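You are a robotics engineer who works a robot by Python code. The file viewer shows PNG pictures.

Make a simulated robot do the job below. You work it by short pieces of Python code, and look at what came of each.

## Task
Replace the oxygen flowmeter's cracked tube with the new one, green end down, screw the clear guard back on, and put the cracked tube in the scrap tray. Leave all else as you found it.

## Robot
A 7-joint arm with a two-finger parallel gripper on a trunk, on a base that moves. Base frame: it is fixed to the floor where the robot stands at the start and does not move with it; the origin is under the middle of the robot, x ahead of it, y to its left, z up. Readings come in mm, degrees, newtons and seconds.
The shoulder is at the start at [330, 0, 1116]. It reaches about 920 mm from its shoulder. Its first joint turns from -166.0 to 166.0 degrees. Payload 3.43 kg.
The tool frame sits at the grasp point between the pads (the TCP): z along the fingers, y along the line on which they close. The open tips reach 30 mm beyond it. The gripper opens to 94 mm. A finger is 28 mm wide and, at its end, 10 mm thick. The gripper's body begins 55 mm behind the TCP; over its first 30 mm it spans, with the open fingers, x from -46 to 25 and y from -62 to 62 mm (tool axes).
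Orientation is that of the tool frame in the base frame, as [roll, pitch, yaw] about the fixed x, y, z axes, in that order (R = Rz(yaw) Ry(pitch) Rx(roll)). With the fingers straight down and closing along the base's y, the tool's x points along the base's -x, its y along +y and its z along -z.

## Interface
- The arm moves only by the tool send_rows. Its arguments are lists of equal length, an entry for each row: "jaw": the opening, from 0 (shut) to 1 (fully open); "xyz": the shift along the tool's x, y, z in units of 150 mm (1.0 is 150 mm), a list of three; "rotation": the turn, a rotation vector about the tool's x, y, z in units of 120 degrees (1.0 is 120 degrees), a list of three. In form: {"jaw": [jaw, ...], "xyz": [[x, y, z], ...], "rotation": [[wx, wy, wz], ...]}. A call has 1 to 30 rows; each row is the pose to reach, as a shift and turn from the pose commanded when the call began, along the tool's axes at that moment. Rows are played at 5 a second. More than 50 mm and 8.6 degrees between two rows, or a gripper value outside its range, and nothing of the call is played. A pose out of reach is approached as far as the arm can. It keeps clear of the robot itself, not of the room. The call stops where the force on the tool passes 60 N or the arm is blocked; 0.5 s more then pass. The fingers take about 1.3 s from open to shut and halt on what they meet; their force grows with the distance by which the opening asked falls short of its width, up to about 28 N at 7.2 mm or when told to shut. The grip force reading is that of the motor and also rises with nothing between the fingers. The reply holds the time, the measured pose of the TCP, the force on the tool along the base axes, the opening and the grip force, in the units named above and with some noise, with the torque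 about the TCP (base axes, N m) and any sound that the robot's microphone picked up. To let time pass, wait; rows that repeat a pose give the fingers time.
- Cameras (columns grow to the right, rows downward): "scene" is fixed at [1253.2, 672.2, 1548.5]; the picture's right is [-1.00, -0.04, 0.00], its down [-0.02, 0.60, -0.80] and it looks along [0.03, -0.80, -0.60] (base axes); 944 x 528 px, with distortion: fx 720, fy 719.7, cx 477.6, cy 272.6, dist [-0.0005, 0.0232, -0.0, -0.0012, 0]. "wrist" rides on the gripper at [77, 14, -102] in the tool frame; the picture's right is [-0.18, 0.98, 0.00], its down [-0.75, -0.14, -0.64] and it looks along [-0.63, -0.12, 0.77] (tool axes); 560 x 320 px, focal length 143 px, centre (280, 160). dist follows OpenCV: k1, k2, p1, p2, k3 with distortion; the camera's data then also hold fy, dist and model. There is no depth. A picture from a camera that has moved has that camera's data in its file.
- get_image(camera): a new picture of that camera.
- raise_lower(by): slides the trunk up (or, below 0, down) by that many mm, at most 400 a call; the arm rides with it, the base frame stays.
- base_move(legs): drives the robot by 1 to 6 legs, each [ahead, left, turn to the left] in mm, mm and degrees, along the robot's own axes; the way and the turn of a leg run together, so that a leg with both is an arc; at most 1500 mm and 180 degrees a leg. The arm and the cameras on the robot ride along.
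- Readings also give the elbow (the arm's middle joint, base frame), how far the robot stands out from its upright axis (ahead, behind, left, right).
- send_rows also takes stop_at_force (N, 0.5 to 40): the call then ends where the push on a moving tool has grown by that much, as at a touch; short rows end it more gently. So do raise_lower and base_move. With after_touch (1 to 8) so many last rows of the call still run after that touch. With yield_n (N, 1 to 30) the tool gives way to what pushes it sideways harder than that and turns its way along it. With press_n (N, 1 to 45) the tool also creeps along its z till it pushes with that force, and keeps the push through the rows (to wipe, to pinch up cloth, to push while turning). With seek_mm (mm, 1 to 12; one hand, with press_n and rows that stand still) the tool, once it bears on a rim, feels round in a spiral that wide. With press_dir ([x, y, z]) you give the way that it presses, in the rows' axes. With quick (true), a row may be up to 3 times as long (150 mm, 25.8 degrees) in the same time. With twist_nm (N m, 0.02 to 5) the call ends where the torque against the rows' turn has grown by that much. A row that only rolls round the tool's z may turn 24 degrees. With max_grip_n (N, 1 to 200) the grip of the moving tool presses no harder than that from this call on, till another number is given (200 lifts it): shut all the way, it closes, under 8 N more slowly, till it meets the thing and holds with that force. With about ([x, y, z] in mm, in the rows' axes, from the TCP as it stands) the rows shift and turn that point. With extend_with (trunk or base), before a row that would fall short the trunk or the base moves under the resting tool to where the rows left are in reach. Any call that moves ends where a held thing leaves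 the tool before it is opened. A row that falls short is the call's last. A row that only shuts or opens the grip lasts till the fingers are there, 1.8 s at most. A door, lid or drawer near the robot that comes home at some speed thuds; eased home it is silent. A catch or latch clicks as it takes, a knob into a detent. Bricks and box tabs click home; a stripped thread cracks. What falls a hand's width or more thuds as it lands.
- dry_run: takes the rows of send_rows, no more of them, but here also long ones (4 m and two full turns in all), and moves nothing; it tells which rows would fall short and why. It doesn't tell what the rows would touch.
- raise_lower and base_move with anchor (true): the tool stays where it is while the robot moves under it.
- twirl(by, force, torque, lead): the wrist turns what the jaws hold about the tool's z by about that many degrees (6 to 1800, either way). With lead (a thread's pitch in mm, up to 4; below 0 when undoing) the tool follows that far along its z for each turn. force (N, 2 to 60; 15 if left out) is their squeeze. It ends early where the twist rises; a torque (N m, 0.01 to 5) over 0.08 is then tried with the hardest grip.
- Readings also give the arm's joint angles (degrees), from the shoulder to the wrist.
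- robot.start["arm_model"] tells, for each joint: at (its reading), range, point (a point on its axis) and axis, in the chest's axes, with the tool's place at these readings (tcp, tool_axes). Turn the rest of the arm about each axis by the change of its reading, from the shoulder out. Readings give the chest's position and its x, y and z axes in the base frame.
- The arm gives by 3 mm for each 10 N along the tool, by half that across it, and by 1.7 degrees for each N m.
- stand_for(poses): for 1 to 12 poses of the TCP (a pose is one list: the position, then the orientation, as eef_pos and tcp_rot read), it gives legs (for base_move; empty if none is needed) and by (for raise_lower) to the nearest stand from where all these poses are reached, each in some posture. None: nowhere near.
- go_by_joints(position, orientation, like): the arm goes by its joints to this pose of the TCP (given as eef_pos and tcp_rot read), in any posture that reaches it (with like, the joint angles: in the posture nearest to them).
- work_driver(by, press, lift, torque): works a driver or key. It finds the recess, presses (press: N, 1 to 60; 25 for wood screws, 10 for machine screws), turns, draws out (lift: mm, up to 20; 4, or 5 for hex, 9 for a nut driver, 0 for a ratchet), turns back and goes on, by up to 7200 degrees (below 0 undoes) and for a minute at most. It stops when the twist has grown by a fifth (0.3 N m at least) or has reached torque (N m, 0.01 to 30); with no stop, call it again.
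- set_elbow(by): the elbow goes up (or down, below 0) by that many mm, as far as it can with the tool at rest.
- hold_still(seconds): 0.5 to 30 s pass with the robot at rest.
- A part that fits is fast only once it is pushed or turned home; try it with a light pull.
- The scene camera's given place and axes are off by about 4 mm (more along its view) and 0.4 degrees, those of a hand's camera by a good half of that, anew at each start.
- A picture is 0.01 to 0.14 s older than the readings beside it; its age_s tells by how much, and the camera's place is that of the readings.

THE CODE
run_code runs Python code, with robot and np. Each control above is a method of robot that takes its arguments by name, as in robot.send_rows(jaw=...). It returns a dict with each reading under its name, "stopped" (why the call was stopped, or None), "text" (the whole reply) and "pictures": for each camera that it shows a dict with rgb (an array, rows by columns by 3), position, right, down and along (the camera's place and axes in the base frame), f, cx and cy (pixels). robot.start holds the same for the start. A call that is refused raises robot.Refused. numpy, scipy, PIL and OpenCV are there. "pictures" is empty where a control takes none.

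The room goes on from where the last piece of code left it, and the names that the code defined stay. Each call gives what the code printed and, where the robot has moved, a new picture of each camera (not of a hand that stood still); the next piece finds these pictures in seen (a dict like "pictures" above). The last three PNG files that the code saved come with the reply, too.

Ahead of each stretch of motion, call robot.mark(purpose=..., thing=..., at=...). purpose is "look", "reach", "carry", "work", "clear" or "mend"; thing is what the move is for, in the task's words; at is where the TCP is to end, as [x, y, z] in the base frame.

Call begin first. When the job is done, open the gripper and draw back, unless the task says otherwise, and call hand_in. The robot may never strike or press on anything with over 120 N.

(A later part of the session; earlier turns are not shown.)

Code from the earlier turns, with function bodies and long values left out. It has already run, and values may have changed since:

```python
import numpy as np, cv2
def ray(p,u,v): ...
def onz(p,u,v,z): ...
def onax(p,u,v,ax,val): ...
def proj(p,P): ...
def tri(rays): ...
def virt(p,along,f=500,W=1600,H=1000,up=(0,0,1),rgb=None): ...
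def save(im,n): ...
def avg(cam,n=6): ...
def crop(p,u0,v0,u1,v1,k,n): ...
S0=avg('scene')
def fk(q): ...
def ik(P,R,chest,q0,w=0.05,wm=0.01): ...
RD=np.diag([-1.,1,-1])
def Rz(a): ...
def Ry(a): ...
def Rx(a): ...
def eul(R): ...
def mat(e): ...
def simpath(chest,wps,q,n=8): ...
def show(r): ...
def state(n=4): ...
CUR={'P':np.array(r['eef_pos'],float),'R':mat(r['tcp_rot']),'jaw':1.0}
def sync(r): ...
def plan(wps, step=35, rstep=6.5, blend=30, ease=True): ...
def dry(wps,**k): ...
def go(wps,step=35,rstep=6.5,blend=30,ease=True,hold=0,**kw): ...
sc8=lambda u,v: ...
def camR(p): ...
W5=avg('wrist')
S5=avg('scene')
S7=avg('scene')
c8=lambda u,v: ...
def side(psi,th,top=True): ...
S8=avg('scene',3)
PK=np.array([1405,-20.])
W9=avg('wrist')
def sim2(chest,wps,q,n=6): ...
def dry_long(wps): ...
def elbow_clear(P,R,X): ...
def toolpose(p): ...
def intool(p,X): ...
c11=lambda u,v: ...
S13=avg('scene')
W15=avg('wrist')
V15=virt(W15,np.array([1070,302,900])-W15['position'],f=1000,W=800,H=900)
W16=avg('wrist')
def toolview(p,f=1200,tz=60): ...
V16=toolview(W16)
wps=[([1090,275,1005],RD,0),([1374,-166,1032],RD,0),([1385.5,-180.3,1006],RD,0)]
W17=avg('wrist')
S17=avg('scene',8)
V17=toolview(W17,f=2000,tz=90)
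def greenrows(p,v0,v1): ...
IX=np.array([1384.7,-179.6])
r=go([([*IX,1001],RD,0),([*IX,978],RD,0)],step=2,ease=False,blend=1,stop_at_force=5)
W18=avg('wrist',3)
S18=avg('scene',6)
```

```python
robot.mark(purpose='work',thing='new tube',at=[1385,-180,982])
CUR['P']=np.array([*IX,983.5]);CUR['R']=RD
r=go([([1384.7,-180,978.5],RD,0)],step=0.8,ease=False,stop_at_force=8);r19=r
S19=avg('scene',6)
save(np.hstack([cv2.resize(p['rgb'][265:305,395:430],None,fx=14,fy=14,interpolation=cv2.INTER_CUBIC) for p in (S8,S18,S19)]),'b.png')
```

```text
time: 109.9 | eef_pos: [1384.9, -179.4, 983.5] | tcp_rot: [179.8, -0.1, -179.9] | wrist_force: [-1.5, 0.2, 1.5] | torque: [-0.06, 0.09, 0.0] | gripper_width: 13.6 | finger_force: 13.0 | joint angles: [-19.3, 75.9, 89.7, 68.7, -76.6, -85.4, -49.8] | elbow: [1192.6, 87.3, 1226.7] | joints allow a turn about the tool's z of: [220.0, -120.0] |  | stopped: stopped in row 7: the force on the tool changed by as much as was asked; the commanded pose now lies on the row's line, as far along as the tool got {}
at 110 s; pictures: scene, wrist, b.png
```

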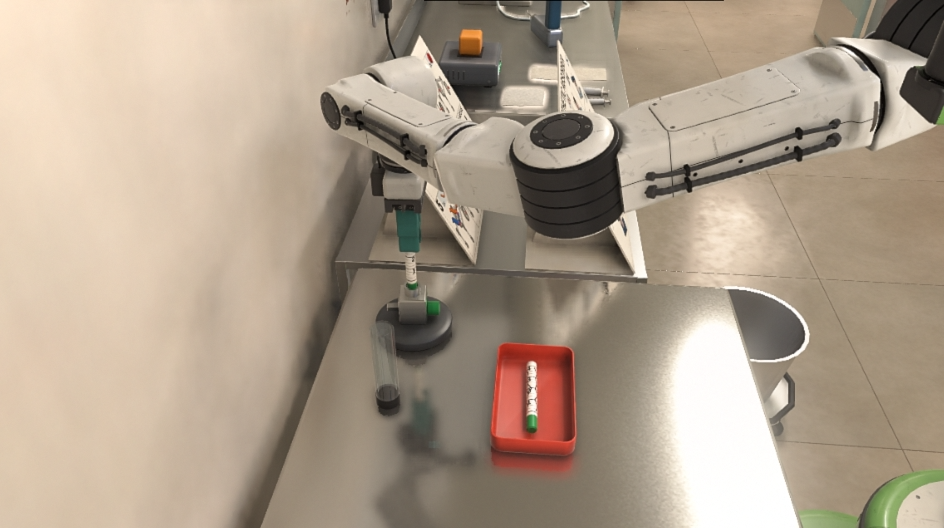

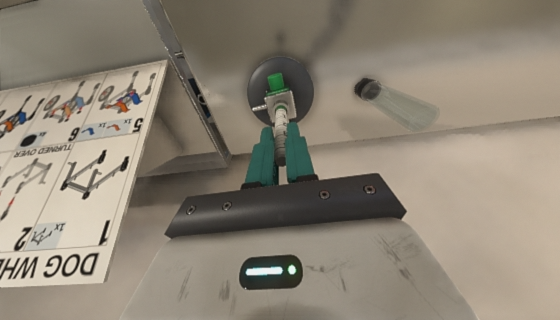

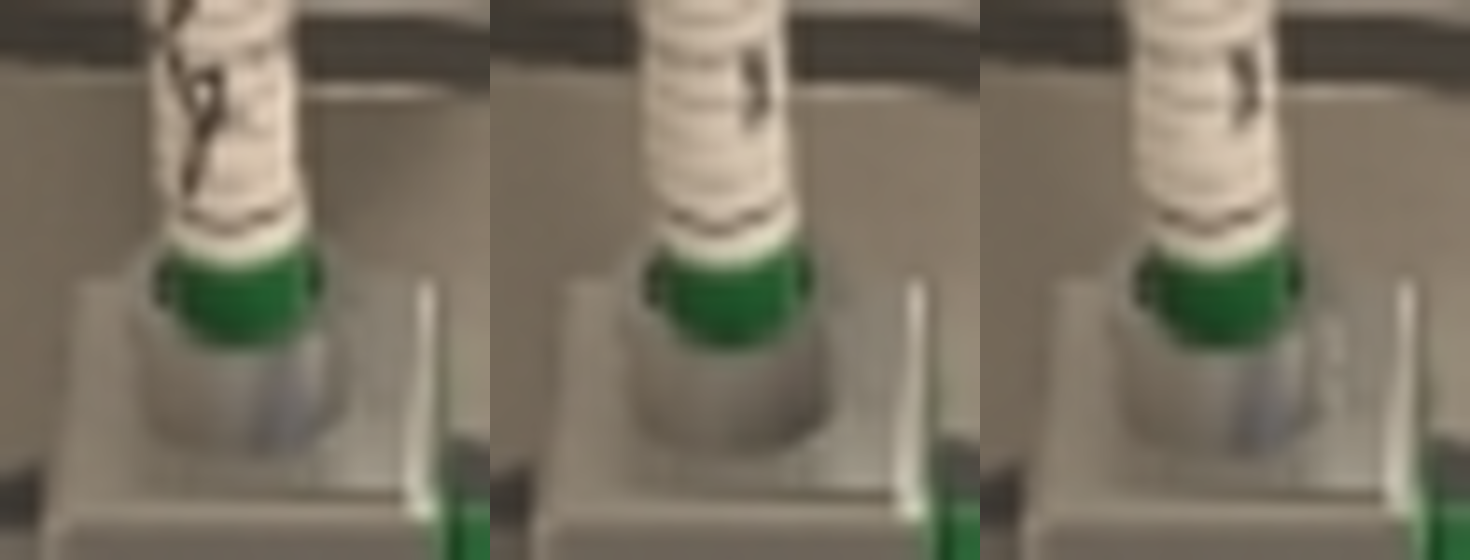

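```python
r=robot.send_rows(jaw=[0]*4,xyz=[[0,0,-z/150] for z in (0.5,1.1,1.1,1.1)],rotation=[[0,0,0]]*4);print(r['text']);r20=r
S20=avg('scene',6)
save(np.hstack([cv2.resize(p['rgb'][265:305,395:430],None,fx=14,fy=14,interpolation=cv2.INTER_CUBIC) for p in (S8,S20)]),'b.png')
for n,p in (('S13',S13),): crop(p,360,310,415,425,9,'a.png')
Vg=virt(W17,np.array([*PK,870])-W17['position'],f=1600,W=700,H=900);save(Vg['rgb'],'c.png');print(proj(Vg,[*PK,934]),proj(Vg,[*PK,816]),proj(Vg,[*PK,801]))
```

```text
time: 110.7
eef_pos: [1384.9, -179.3, 983.5]
tcp_rot: [179.8, 0.0, -179.9]
wrist_force: [-1.0, 0.3, -4.8]
mean force: [-1.16, -0.22, -4.59]
torque: [-0.07, 0.06, -0.01]
gripper_width: 13.6
finger_force: 13.4
joint angles: [-19.4, 75.9, 89.7, 68.8, -76.6, -85.4, -49.8]
elbow: [1192.6, 87.3, 1226.7]
joints allow a turn about the tool's z of: [220.0, -120.0]
trunk travel left (down, up): [-511.0, 99.0]
robot x, y, heading: [513.8, 1.5, 0.2]
stands out: [969.0, 450.0, 290.0, 290.0]
chest position: [843.3, 1.3, 1315.3]
chest axes: [[1.0, 0.0031, -0.0003], [-0.0031, 1.0, 0.0], [0.0003, 0.0, 1.0]]
[350.  199.3] [350.   602.67] [350.   638.41]
at 111 s; pictures: scene, wrist, b.png, a.png, c.png
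```

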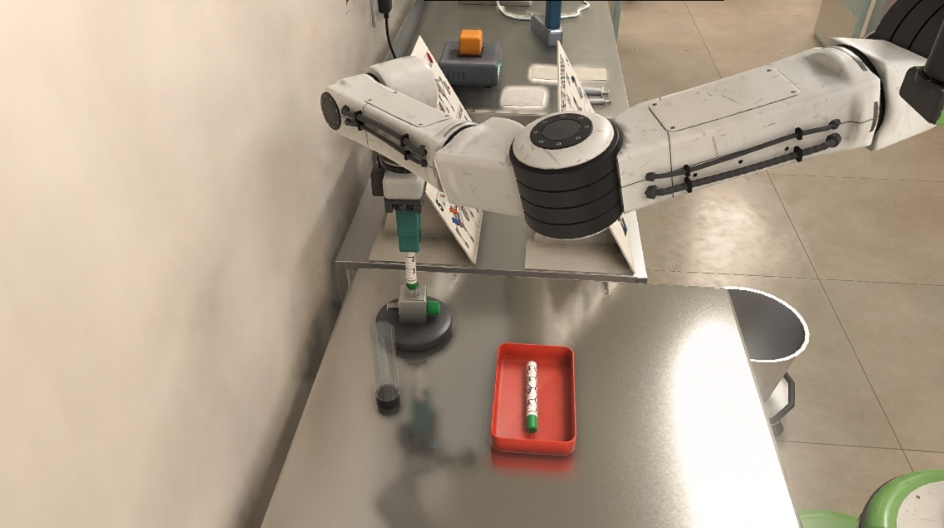

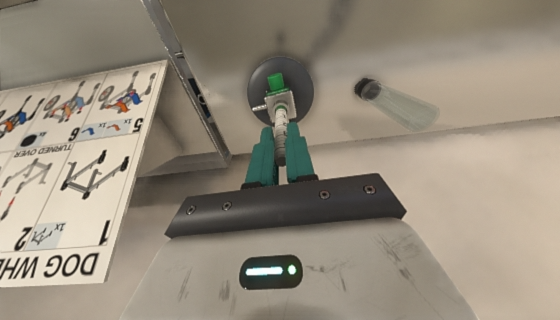

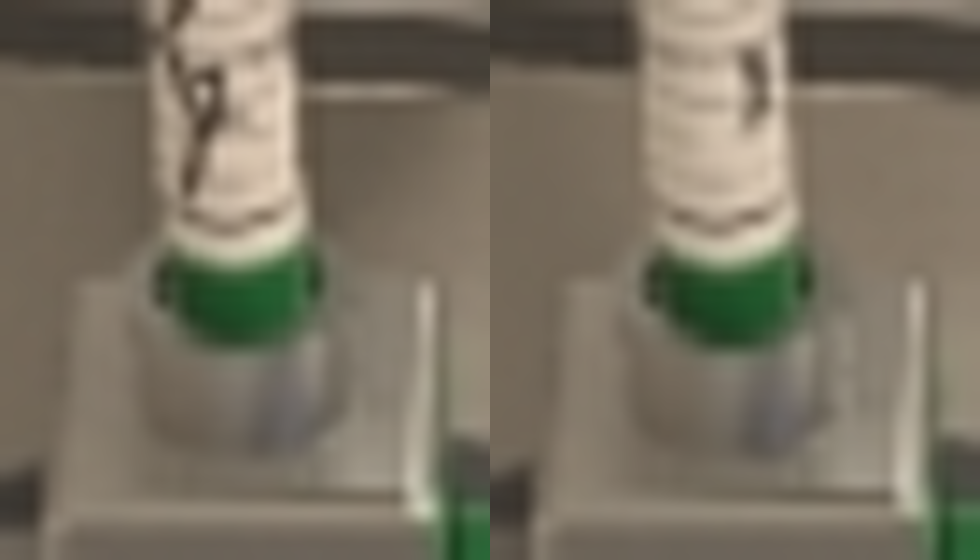

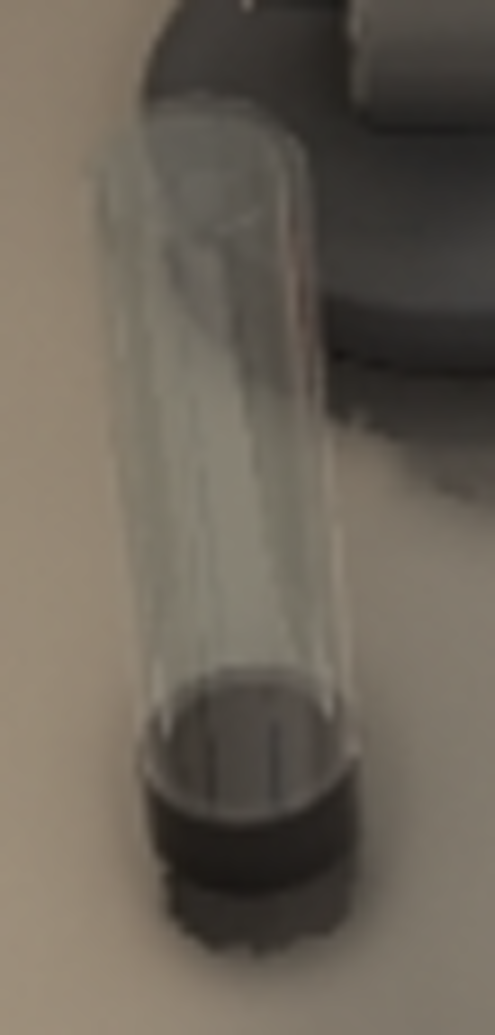

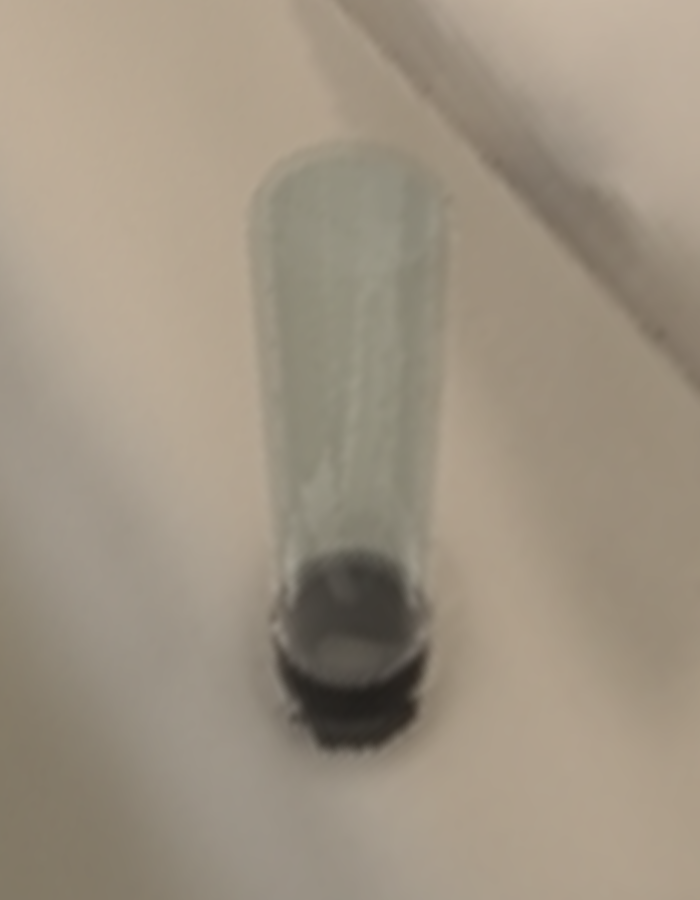

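```python
robot.mark(purpose='clear',thing='new tube',at=[1385,-180,1035])
r=robot.send_rows(jaw=[0.36],xyz=[[0,0,0.8/150]],rotation=[[0,0,0]]);show(r);print(r.get('heard'))
CUR['P']=np.array([1384.7,-179.8,983.6]);CUR['R']=RD;CUR['jaw']=.36
robot.mark(purpose='reach',thing='clear guard',at=[1405,-20,921])
r=go([([1385,-180,1042],RD,.48),([1400,-60,1030],RD,.58),([1405,-20.5,1000],RD,.58),([1405,-20.5,974],RD,.58)],step=28,blend=22);r21=r
W21=avg('wrist');S21=avg('scene')
V21=toolview(W21,f=1200,tz=70);save(V21['rgb'],'a.png');P,R=toolpose(W21);print(P,proj(V21,[P[0],P[1],934]),proj(V21,[P[0],P[1],816]))
crop(S21,345,260,435,425,6,'b.png')
```

```text
{'stopped': None, 'time': 112.5, 'eef_pos': [1385.1, -180.8, 985.6], 'tcp_rot': [179.8, -0.1, -179.9], 'wrist_force': [-0.6, 0.2, -0.2], 'torque': [0.03, 0.0, -0.01], 'gripper_width': 33.7, 'finger_force': 0.1, 'joint angles': [-19.3, 76.0, 89.6, 68.6, -76.7, -85.5, -49.7], 'elbow': [1197.3, 86.2, 1229.1]}
None
time: 115.1 | eef_pos: [1404.8, -20.3, 976.3] | tcp_rot: [-180.0, 0.1, -179.9] | wrist_force: [0.9, 0.9, -0.2] | torque: [-0.03, 0.0, -0.02] | gripper_width: 54.9 | finger_force: 0.1 | joint angles: [-37.0, 75.1, 90.3, 70.9, -76.0, -84.8, -34.4] | elbow: [1152.2, 189.7, 1218.2] | joints allow a turn about the tool's z of: [200.0, -140.0] |  | stopped: None {}
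[1405.61  -18.18  977.66] [400.03 421.03] [400.08 667.48]
at 115 s; pictures: scene, wrist, a.png, b.png
```

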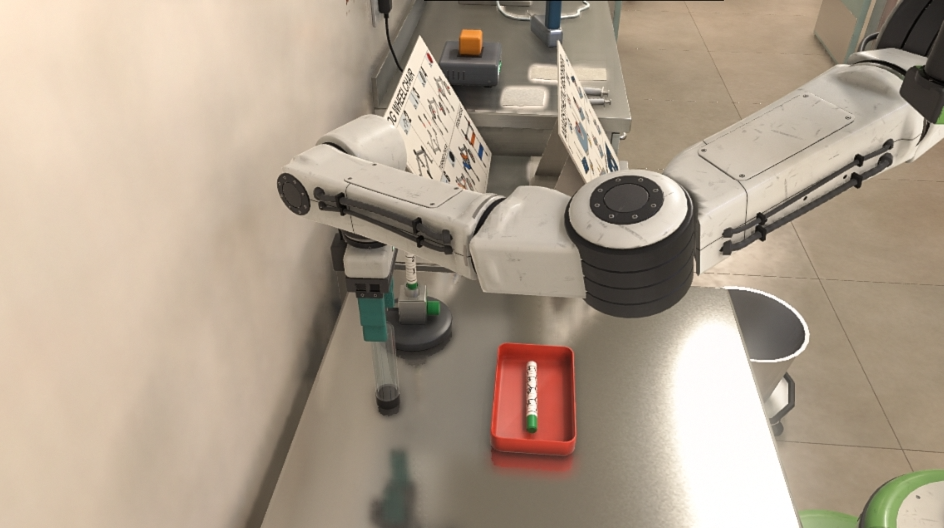

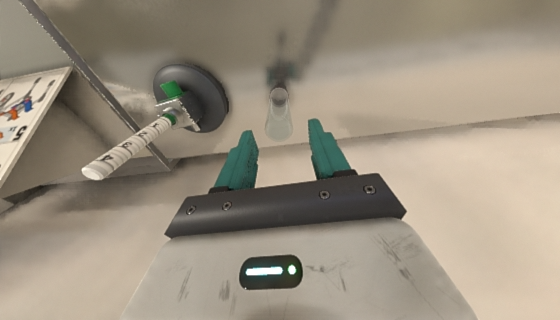

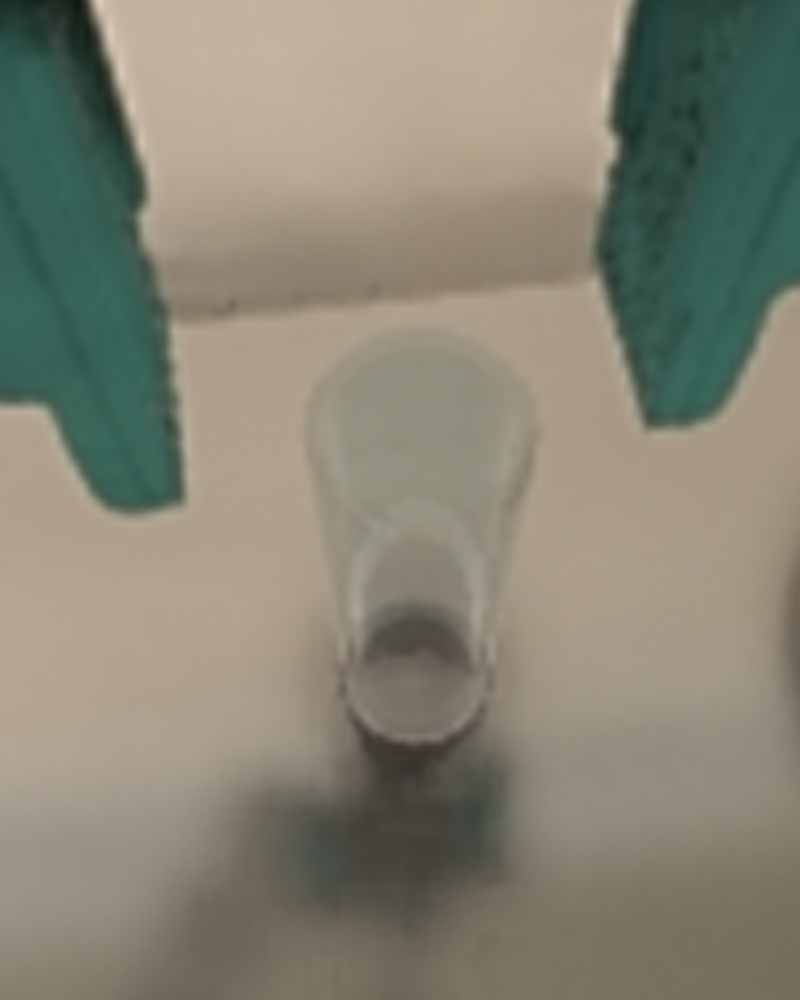

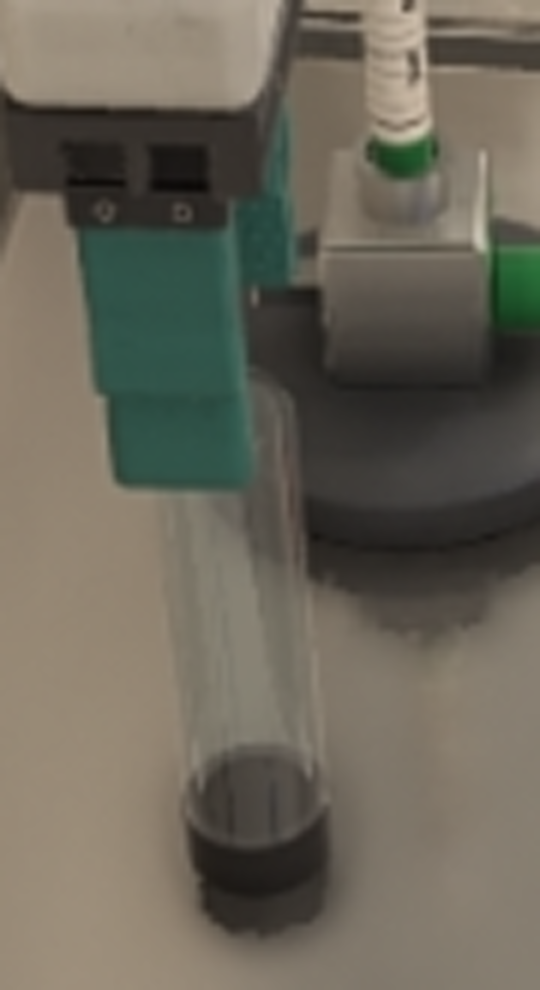

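```python
a=onz(V21,422,432,934);b=onz(V21,416,673,816);print(a,b,intool(W21,a),intool(W21,b))
c6=lambda u,v:(345+u/6-.5,260+v/6-.5)
print('finger',onax(S21,*c6(183,485),1,P[1]+33),'guard',onax(S21,*c6(258,797),1,-21.5),onax(S21,*c6(235,520),1,-21.5))
GK=np.array([1404.2,-22.8])
r=go([([*GK,955],RD,.53),([*GK,920],RD,.46)],step=16,blend=8);r22=r
W22=avg('wrist');S22=avg('scene')
V22=toolview(W22,f=1000,tz=30);P,R=toolpose(W22);print(P)
save(np.hstack([V22['rgb'],toolview(W5,f=1000,tz=30)['rgb']]),'a.png')
crop(S22,345,260,435,425,6,'b.png')
```

```text
[1403.42  -20.86  934.  ] [1403.72  -21.52  816.  ] [ 2.23 -2.67 43.66] [  2.03  -3.34 161.66]
finger [1405.82   14.82  950.39] guard [1405.09  -21.5   821.28] [1403.69  -21.5   907.47]
time: 116.9 | eef_pos: [1404.0, -24.0, 921.6] | tcp_rot: [180.0, -0.1, -179.9] | wrist_force: [-0.4, 0.6, 0.9] | torque: [-0.03, 0.01, -0.01] | gripper_width: 42.7 | finger_force: 0.0 | joint angles: [-35.4, 71.1, 92.9, 66.5, -73.7, -80.0, -32.9] | elbow: [1151.1, 172.3, 1192.0] | joints allow a turn about the tool's z of: [200.0, -140.0] |  | stopped: None {}
[1404.27  -22.55  920.48]
at 117 s; pictures: scene, wrist, a.png, b.png
```

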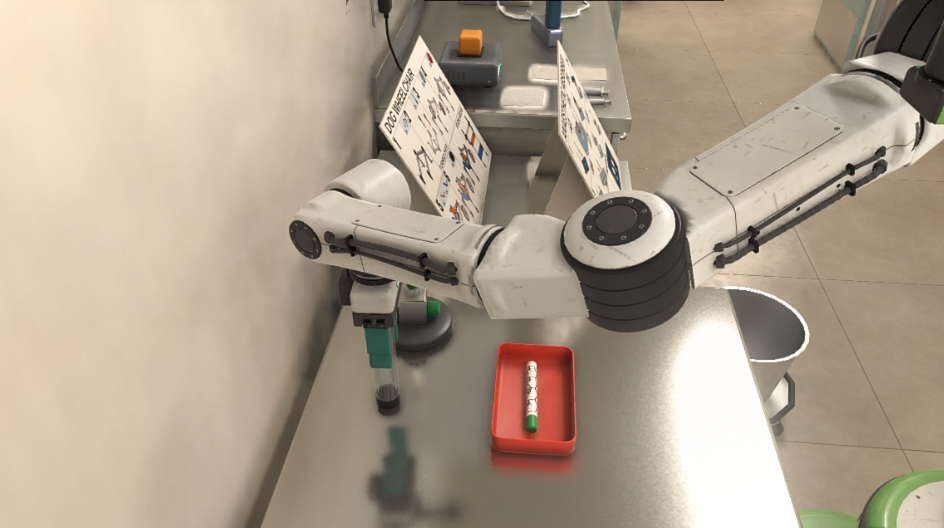

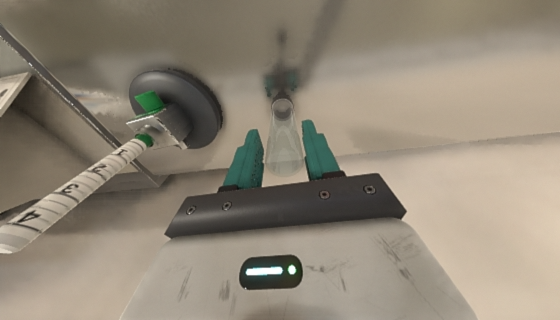

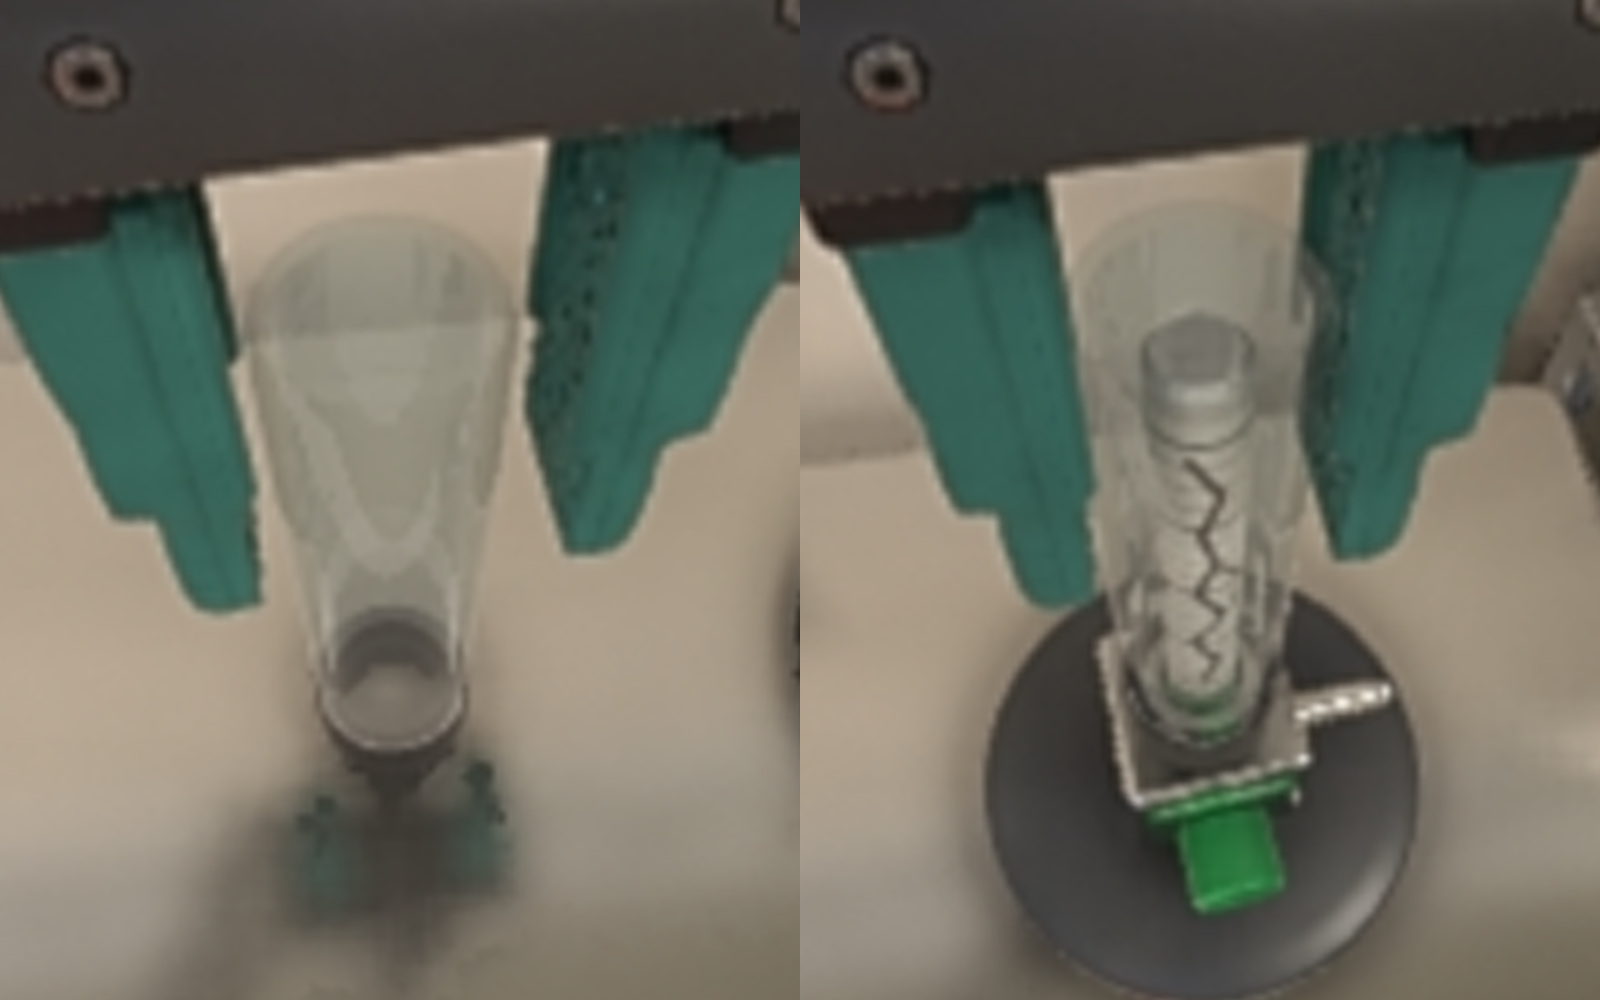

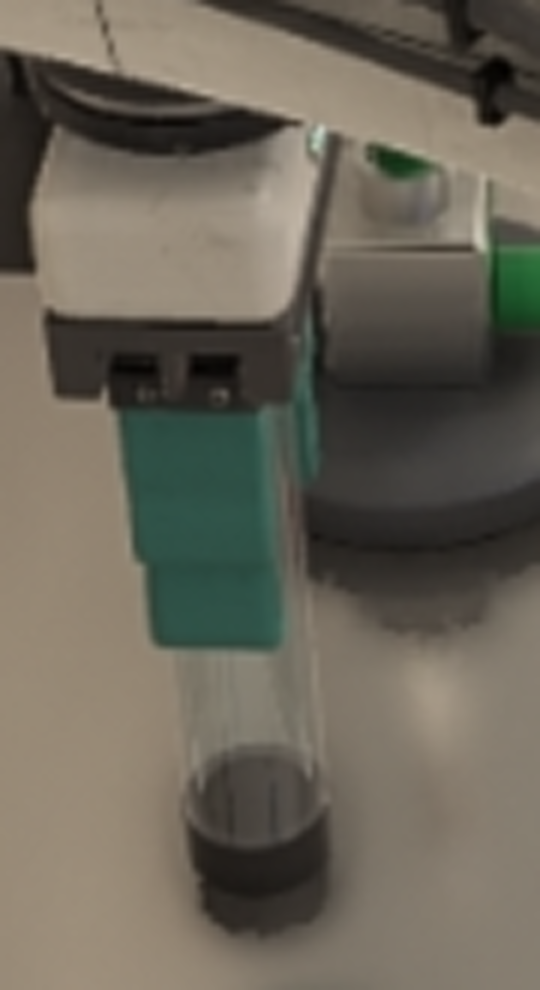

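```python
f=onax(S22,*c6(217,645),1,-23+26);g=onax(S22,*c6(246,660),1,-21.3);print(f,g)
dx=float(np.clip(g[0]-f[0],-1.2,1.2))
GK2=GK+[dx,1.5]
rows,end=plan([([*GK2,920],RD,0.40)])
rows['jaw'].append(0.0);rows['xyz'].append(rows['xyz'][-1]);rows['rotation'].append(rows['rotation'][-1])
r=robot.send_rows(**rows,max_grip_n=18);CUR['P']=end[0];CUR['jaw']=0;show(r);r23=r
assert 31<r['gripper_width']<35
robot.mark(purpose='carry',thing='clear guard',at=[1385,-180,998])
r=go([([*GK2,1050],RD,0),([1394,-100,1135],RD,0),([1385.4,-179.8,1135],RD,0),([1385.4,-179.8,1121],RD,0)],step=32,blend=40);r24=r
W24=avg('wrist');S24=avg('scene')
V24=toolview(W24,f=2000,tz=110);save(V24['rgb'],'a.png');crop(S24,370,150,445,250,12,'b.png');print(toolpose(W24)[0])
```

```text
[1405.13    3.    893.45] [1404.48  -21.3   865.24]
{'stopped': None, 'time': 117.8, 'eef_pos': [1403.5, -21.1, 921.8], 'tcp_rot': [180.0, -0.1, -179.9], 'wrist_force': [-0.5, -0.5, 1.9], 'torque': [-0.01, 0.01, 0.0], 'gripper_width': 32.6, 'finger_force': 15.2, 'joint angles': [-35.8, 71.0, 92.9, 66.8, -73.7, -80.1, -32.7], 'elbow': [1146.6, 176.1, 1192.3]}
time: 120.9 | eef_pos: [1386.5, -179.4, 1121.5] | tcp_rot: [180.0, -0.1, -179.9] | wrist_force: [0.1, 0.0, -0.4] | torque: [0.02, 0.0, 0.02] | gripper_width: 32.6 | finger_force: 16.2 | joint angles: [-19.8, 86.8, 82.8, 71.9, -84.9, -95.8, -51.5] | elbow: [1202.5, 93.9, 1296.6] | joints allow a turn about the tool's z of: [220.0, -120.0] |  | stopped: None {}
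[1386.73 -178.26 1120.27]
at 121 s; pictures: scene, wrist, a.png, b.png
```

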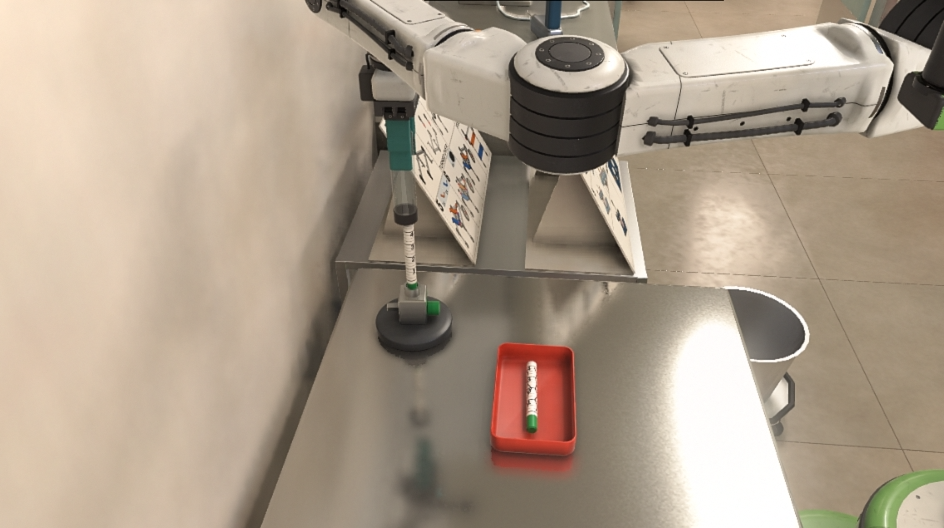

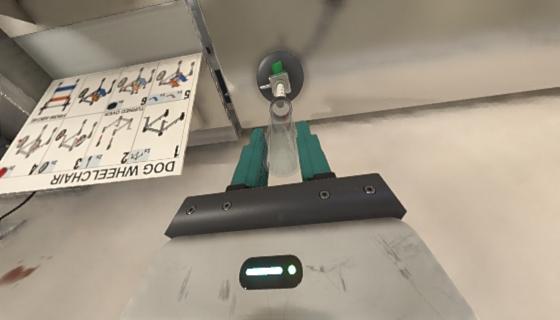

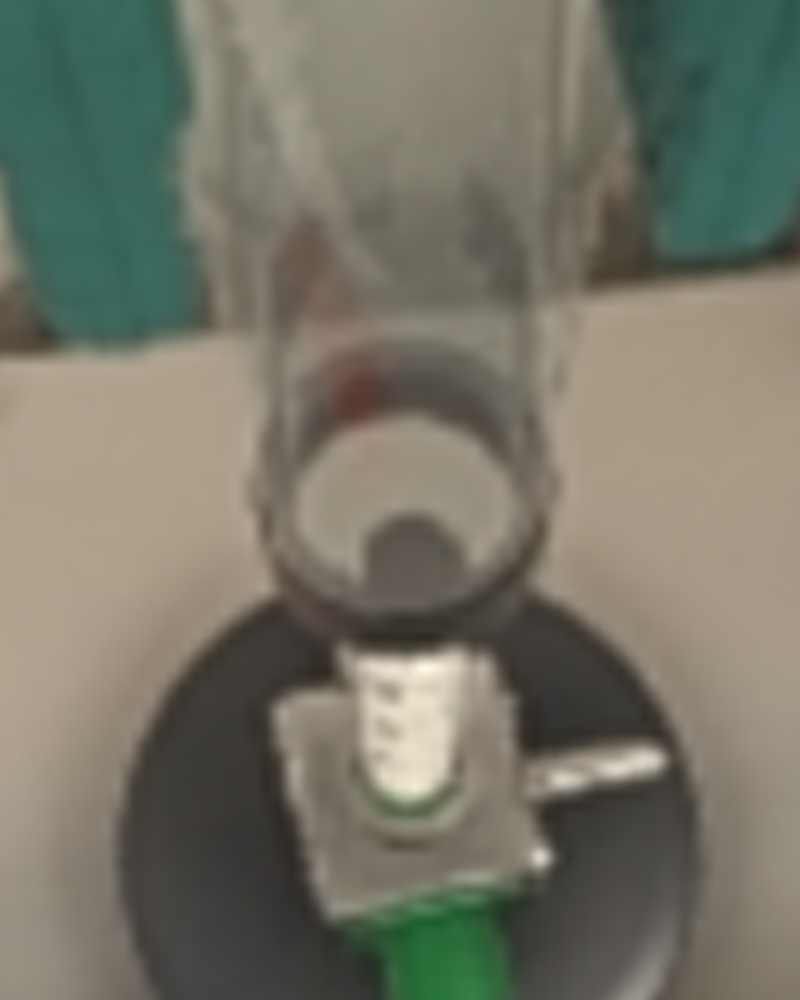

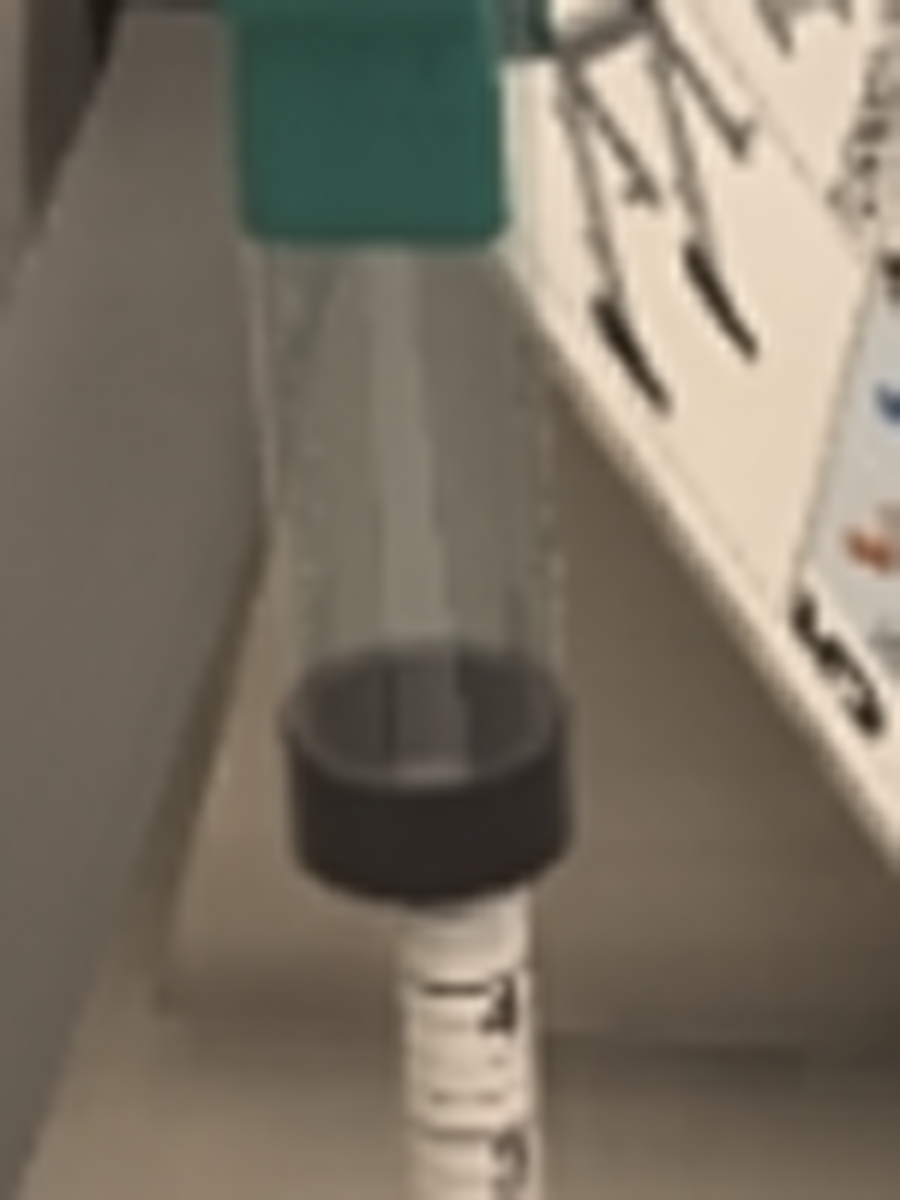

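```python
c12=lambda u,v:(370+u/12-.5,150+v/12-.5)
for n,uv,y in [('finger',(377,238),-179+21),('guard hi',(398,300),-179),('collar top',(428,715),-179),('collar bot',(435,825),-179),('tube top',(465,940),-180.2),('tube',(476,1180),-180.2)]:
    print(n,onax(S24,*c12(*uv),1,y))
print('first grip finger',onax(S5,*c8(347,510),1,-180+21),'collar',onax(S5,*c8(379,790),1,-180))
save(np.hstack([toolview(W24,f=1300,tz=40)['rgb'],toolview(W9,f=1300,tz=40)['rgb']]),'a.png')
```

```text
finger [1386.11 -158.   1094.85]
guard hi [1387.61 -179.   1075.58]
collar top [1387.54 -179.   1021.12]
collar bot [1387.63 -179.   1006.07]
tube top [1385.22 -180.2   989.31]
tube [1385.89 -180.2   954.8 ]
first grip finger [1384.96 -159.    960.15] collar [1385.98 -180.    880.8 ]
at 121 s; pictures: a.png
```

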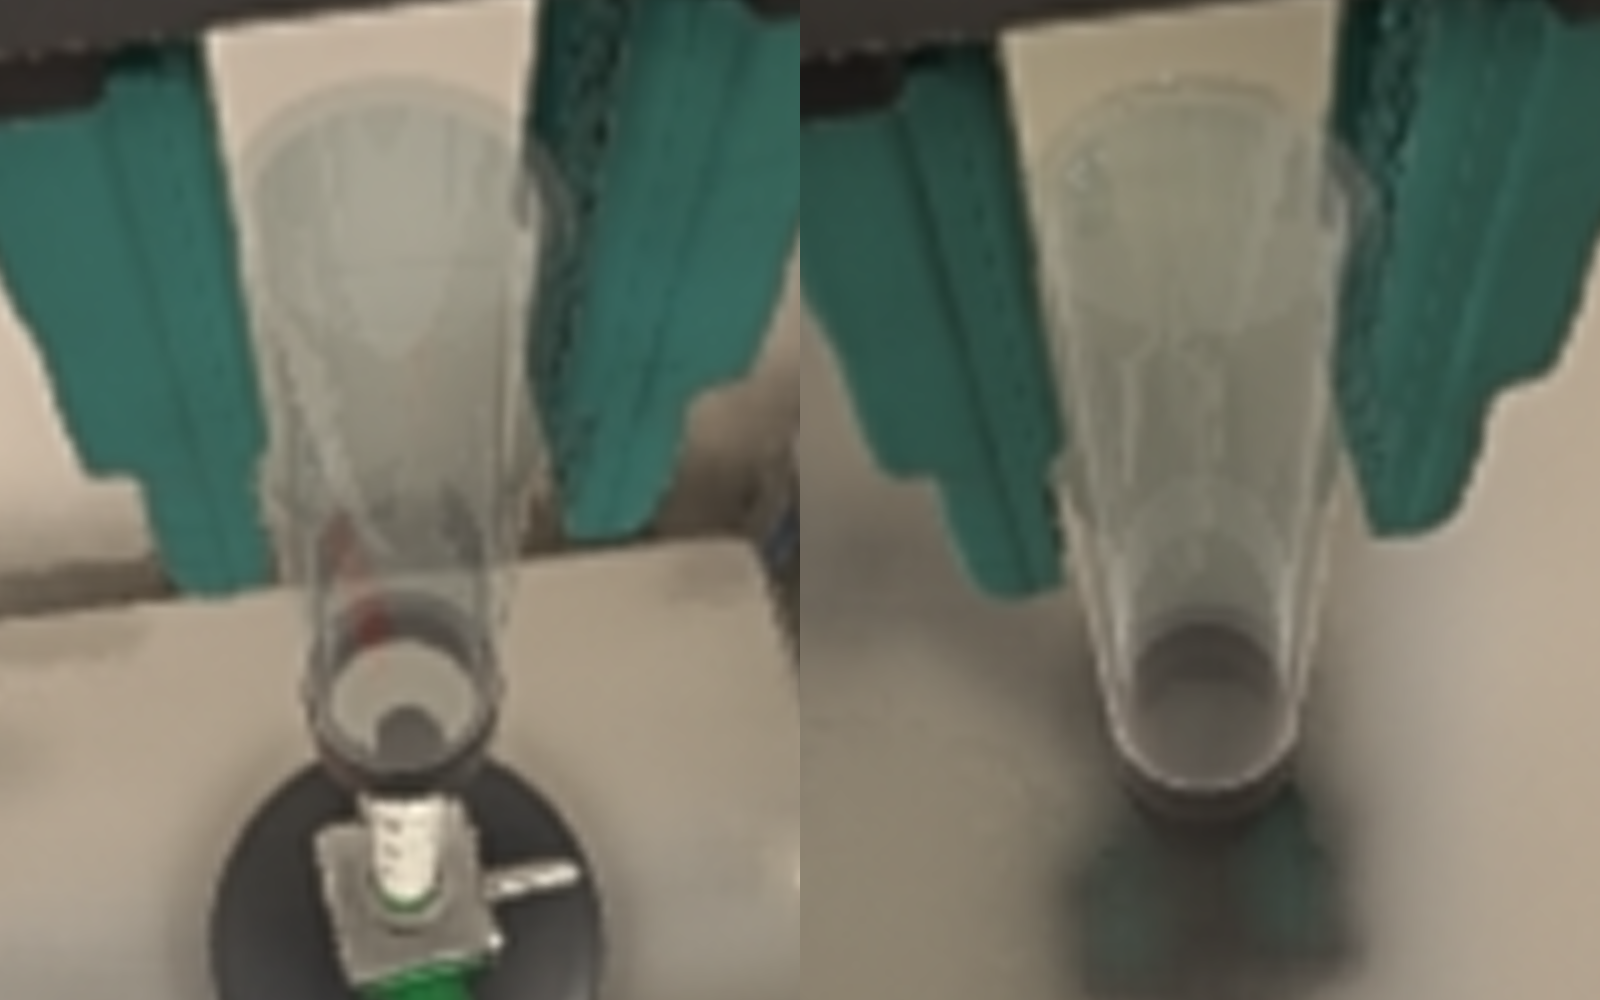

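```python
GX=np.array([1383.6,-180.7])
r=go([([*GX,1116],RD,0),([*GX,1007],RD,0)],step=8,blend=2,stop_at_force=4);r25=r
W25=avg('wrist');S25=avg('scene')
V25=toolview(W25,f=2000,tz=110);save(V25['rgb'],'a.png');print(toolpose(W25)[0])
save(np.hstack([cv2.resize(p['rgb'][225:310,390:435],None,fx=12,fy=12,interpolation=cv2.INTER_CUBIC) for p in (S25,S7,S0)]),'b.png')
```

```text
time: 126.0 | eef_pos: [1385.3, -180.7, 1009.5] | tcp_rot: [180.0, -0.1, -179.9] | wrist_force: [0.1, -0.5, -0.8] | torque: [0.01, 0.04, 0.0] | gripper_width: 32.6 | finger_force: 15.4 | joint angles: [-19.7, 77.8, 88.7, 70.2, -78.2, -87.1, -50.5] | elbow: [1197.9, 87.5, 1240.1] | joints allow a turn about the tool's z of: [220.0, -120.0] |  | stopped: None {}
[1385.1  -179.97 1008.38]
at 126 s; pictures: scene, wrist, a.png, b.png
```

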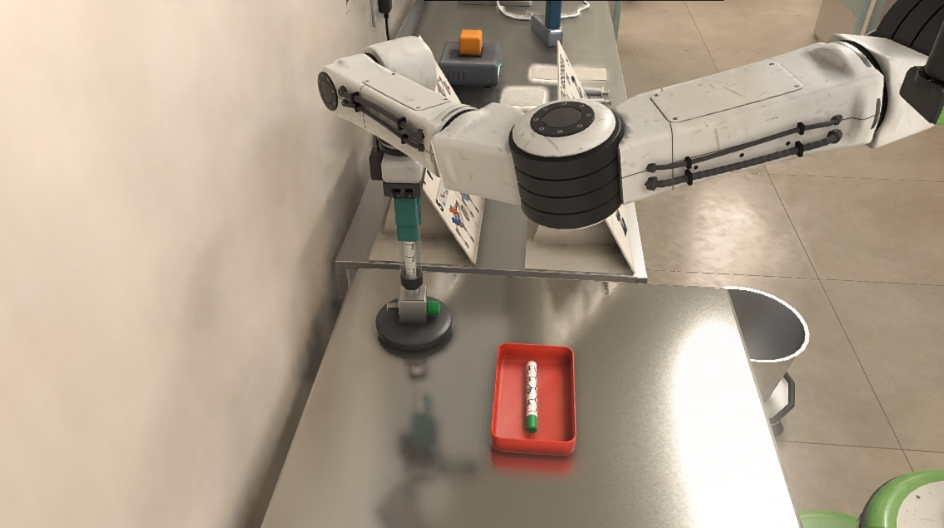

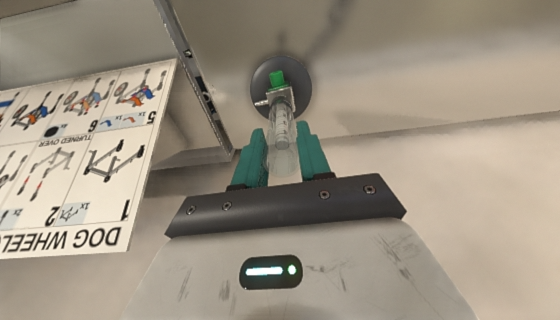

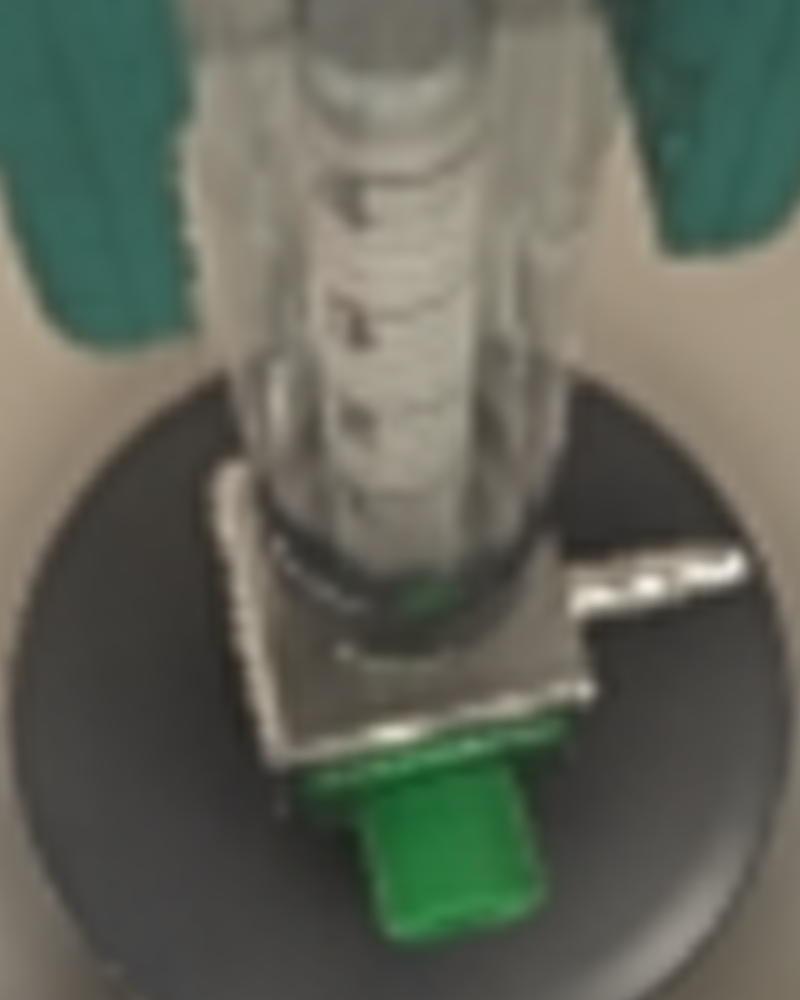

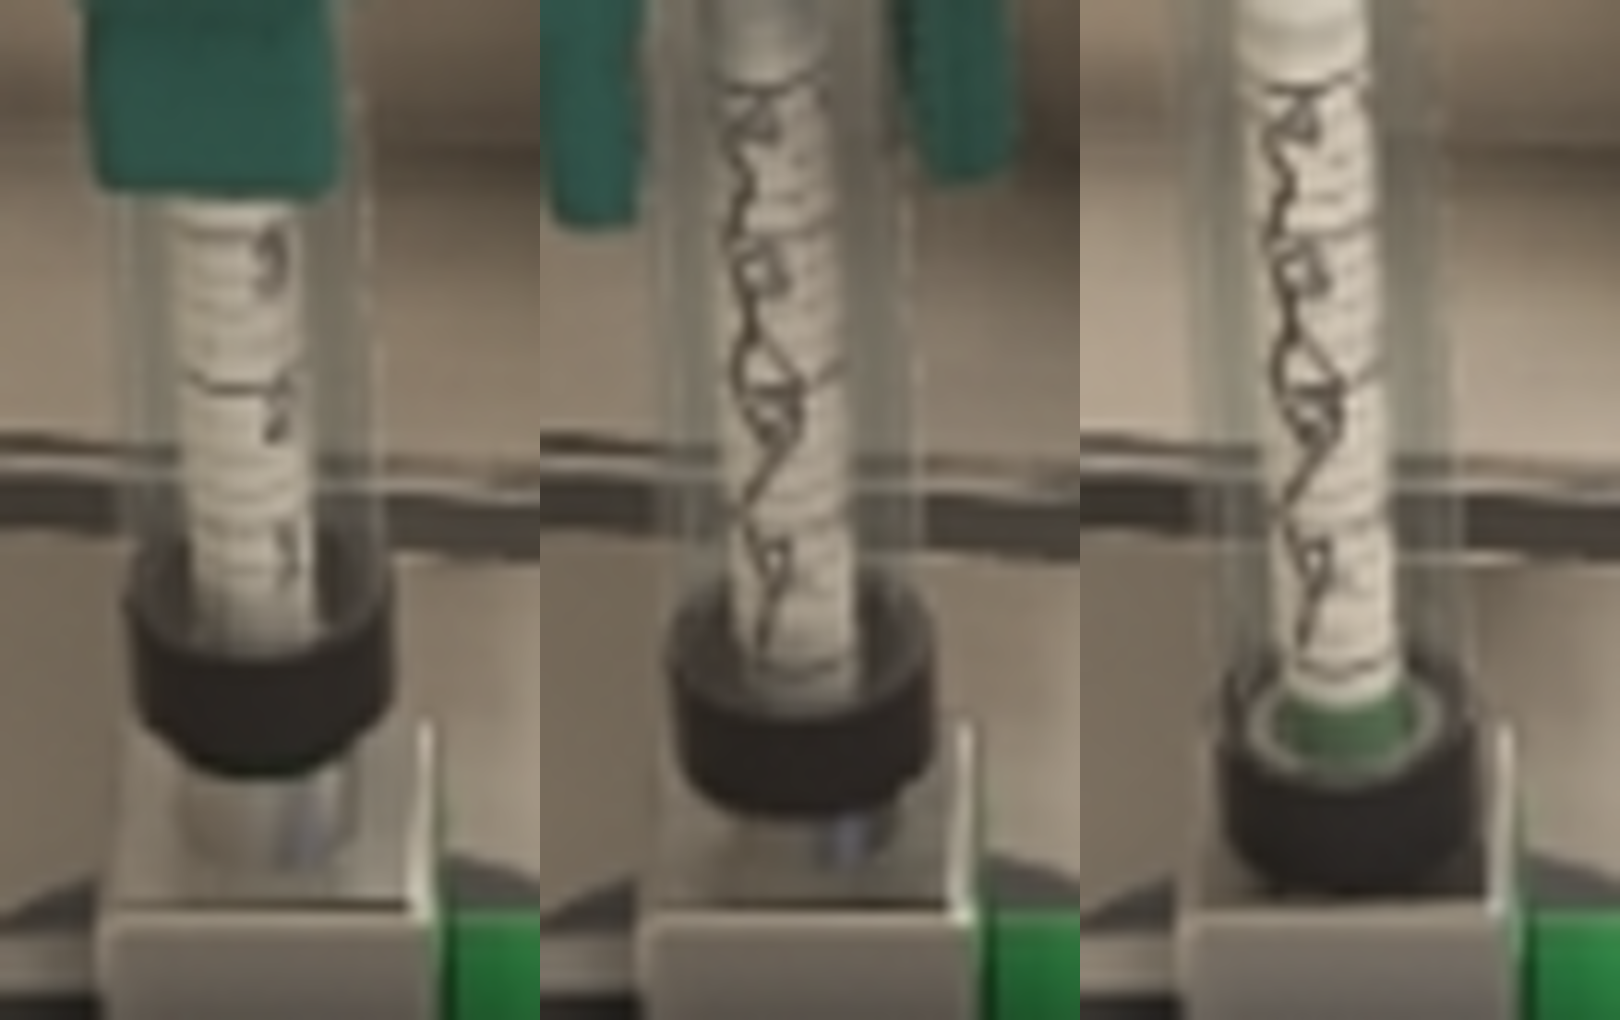

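```python
GX=np.array([1383.6,-180.4])
r=go([([*GX,990],RD,0)],step=1.5,ease=False,stop_at_force=4);r26=r
S26=avg('scene')
save(np.hstack([cv2.resize(p['rgb'][225:310,390:435],None,fx=12,fy=12,interpolation=cv2.INTER_CUBIC) for p in (S26,S7,S0)]),'b.png')
```

```text
time: 128.8 | eef_pos: [1384.1, -180.1, 994.9] | tcp_rot: [179.9, -0.1, -179.9] | wrist_force: [0.6, 0.7, 1.4] | torque: [0.05, 0.06, 0.02] | gripper_width: 32.6 | finger_force: 15.5 | joint angles: [-19.6, 76.6, 89.0, 69.4, -77.2, -86.3, -50.1] | elbow: [1195.7, 88.1, 1232.9] | joints allow a turn about the tool's z of: [220.0, -120.0] |  | stopped: stopped in row 12: the force on the tool changed by as much as was asked; the commanded pose now lies on the row's line, as far along as the tool got {}
at 129 s; pictures: scene, wrist, b.png
```

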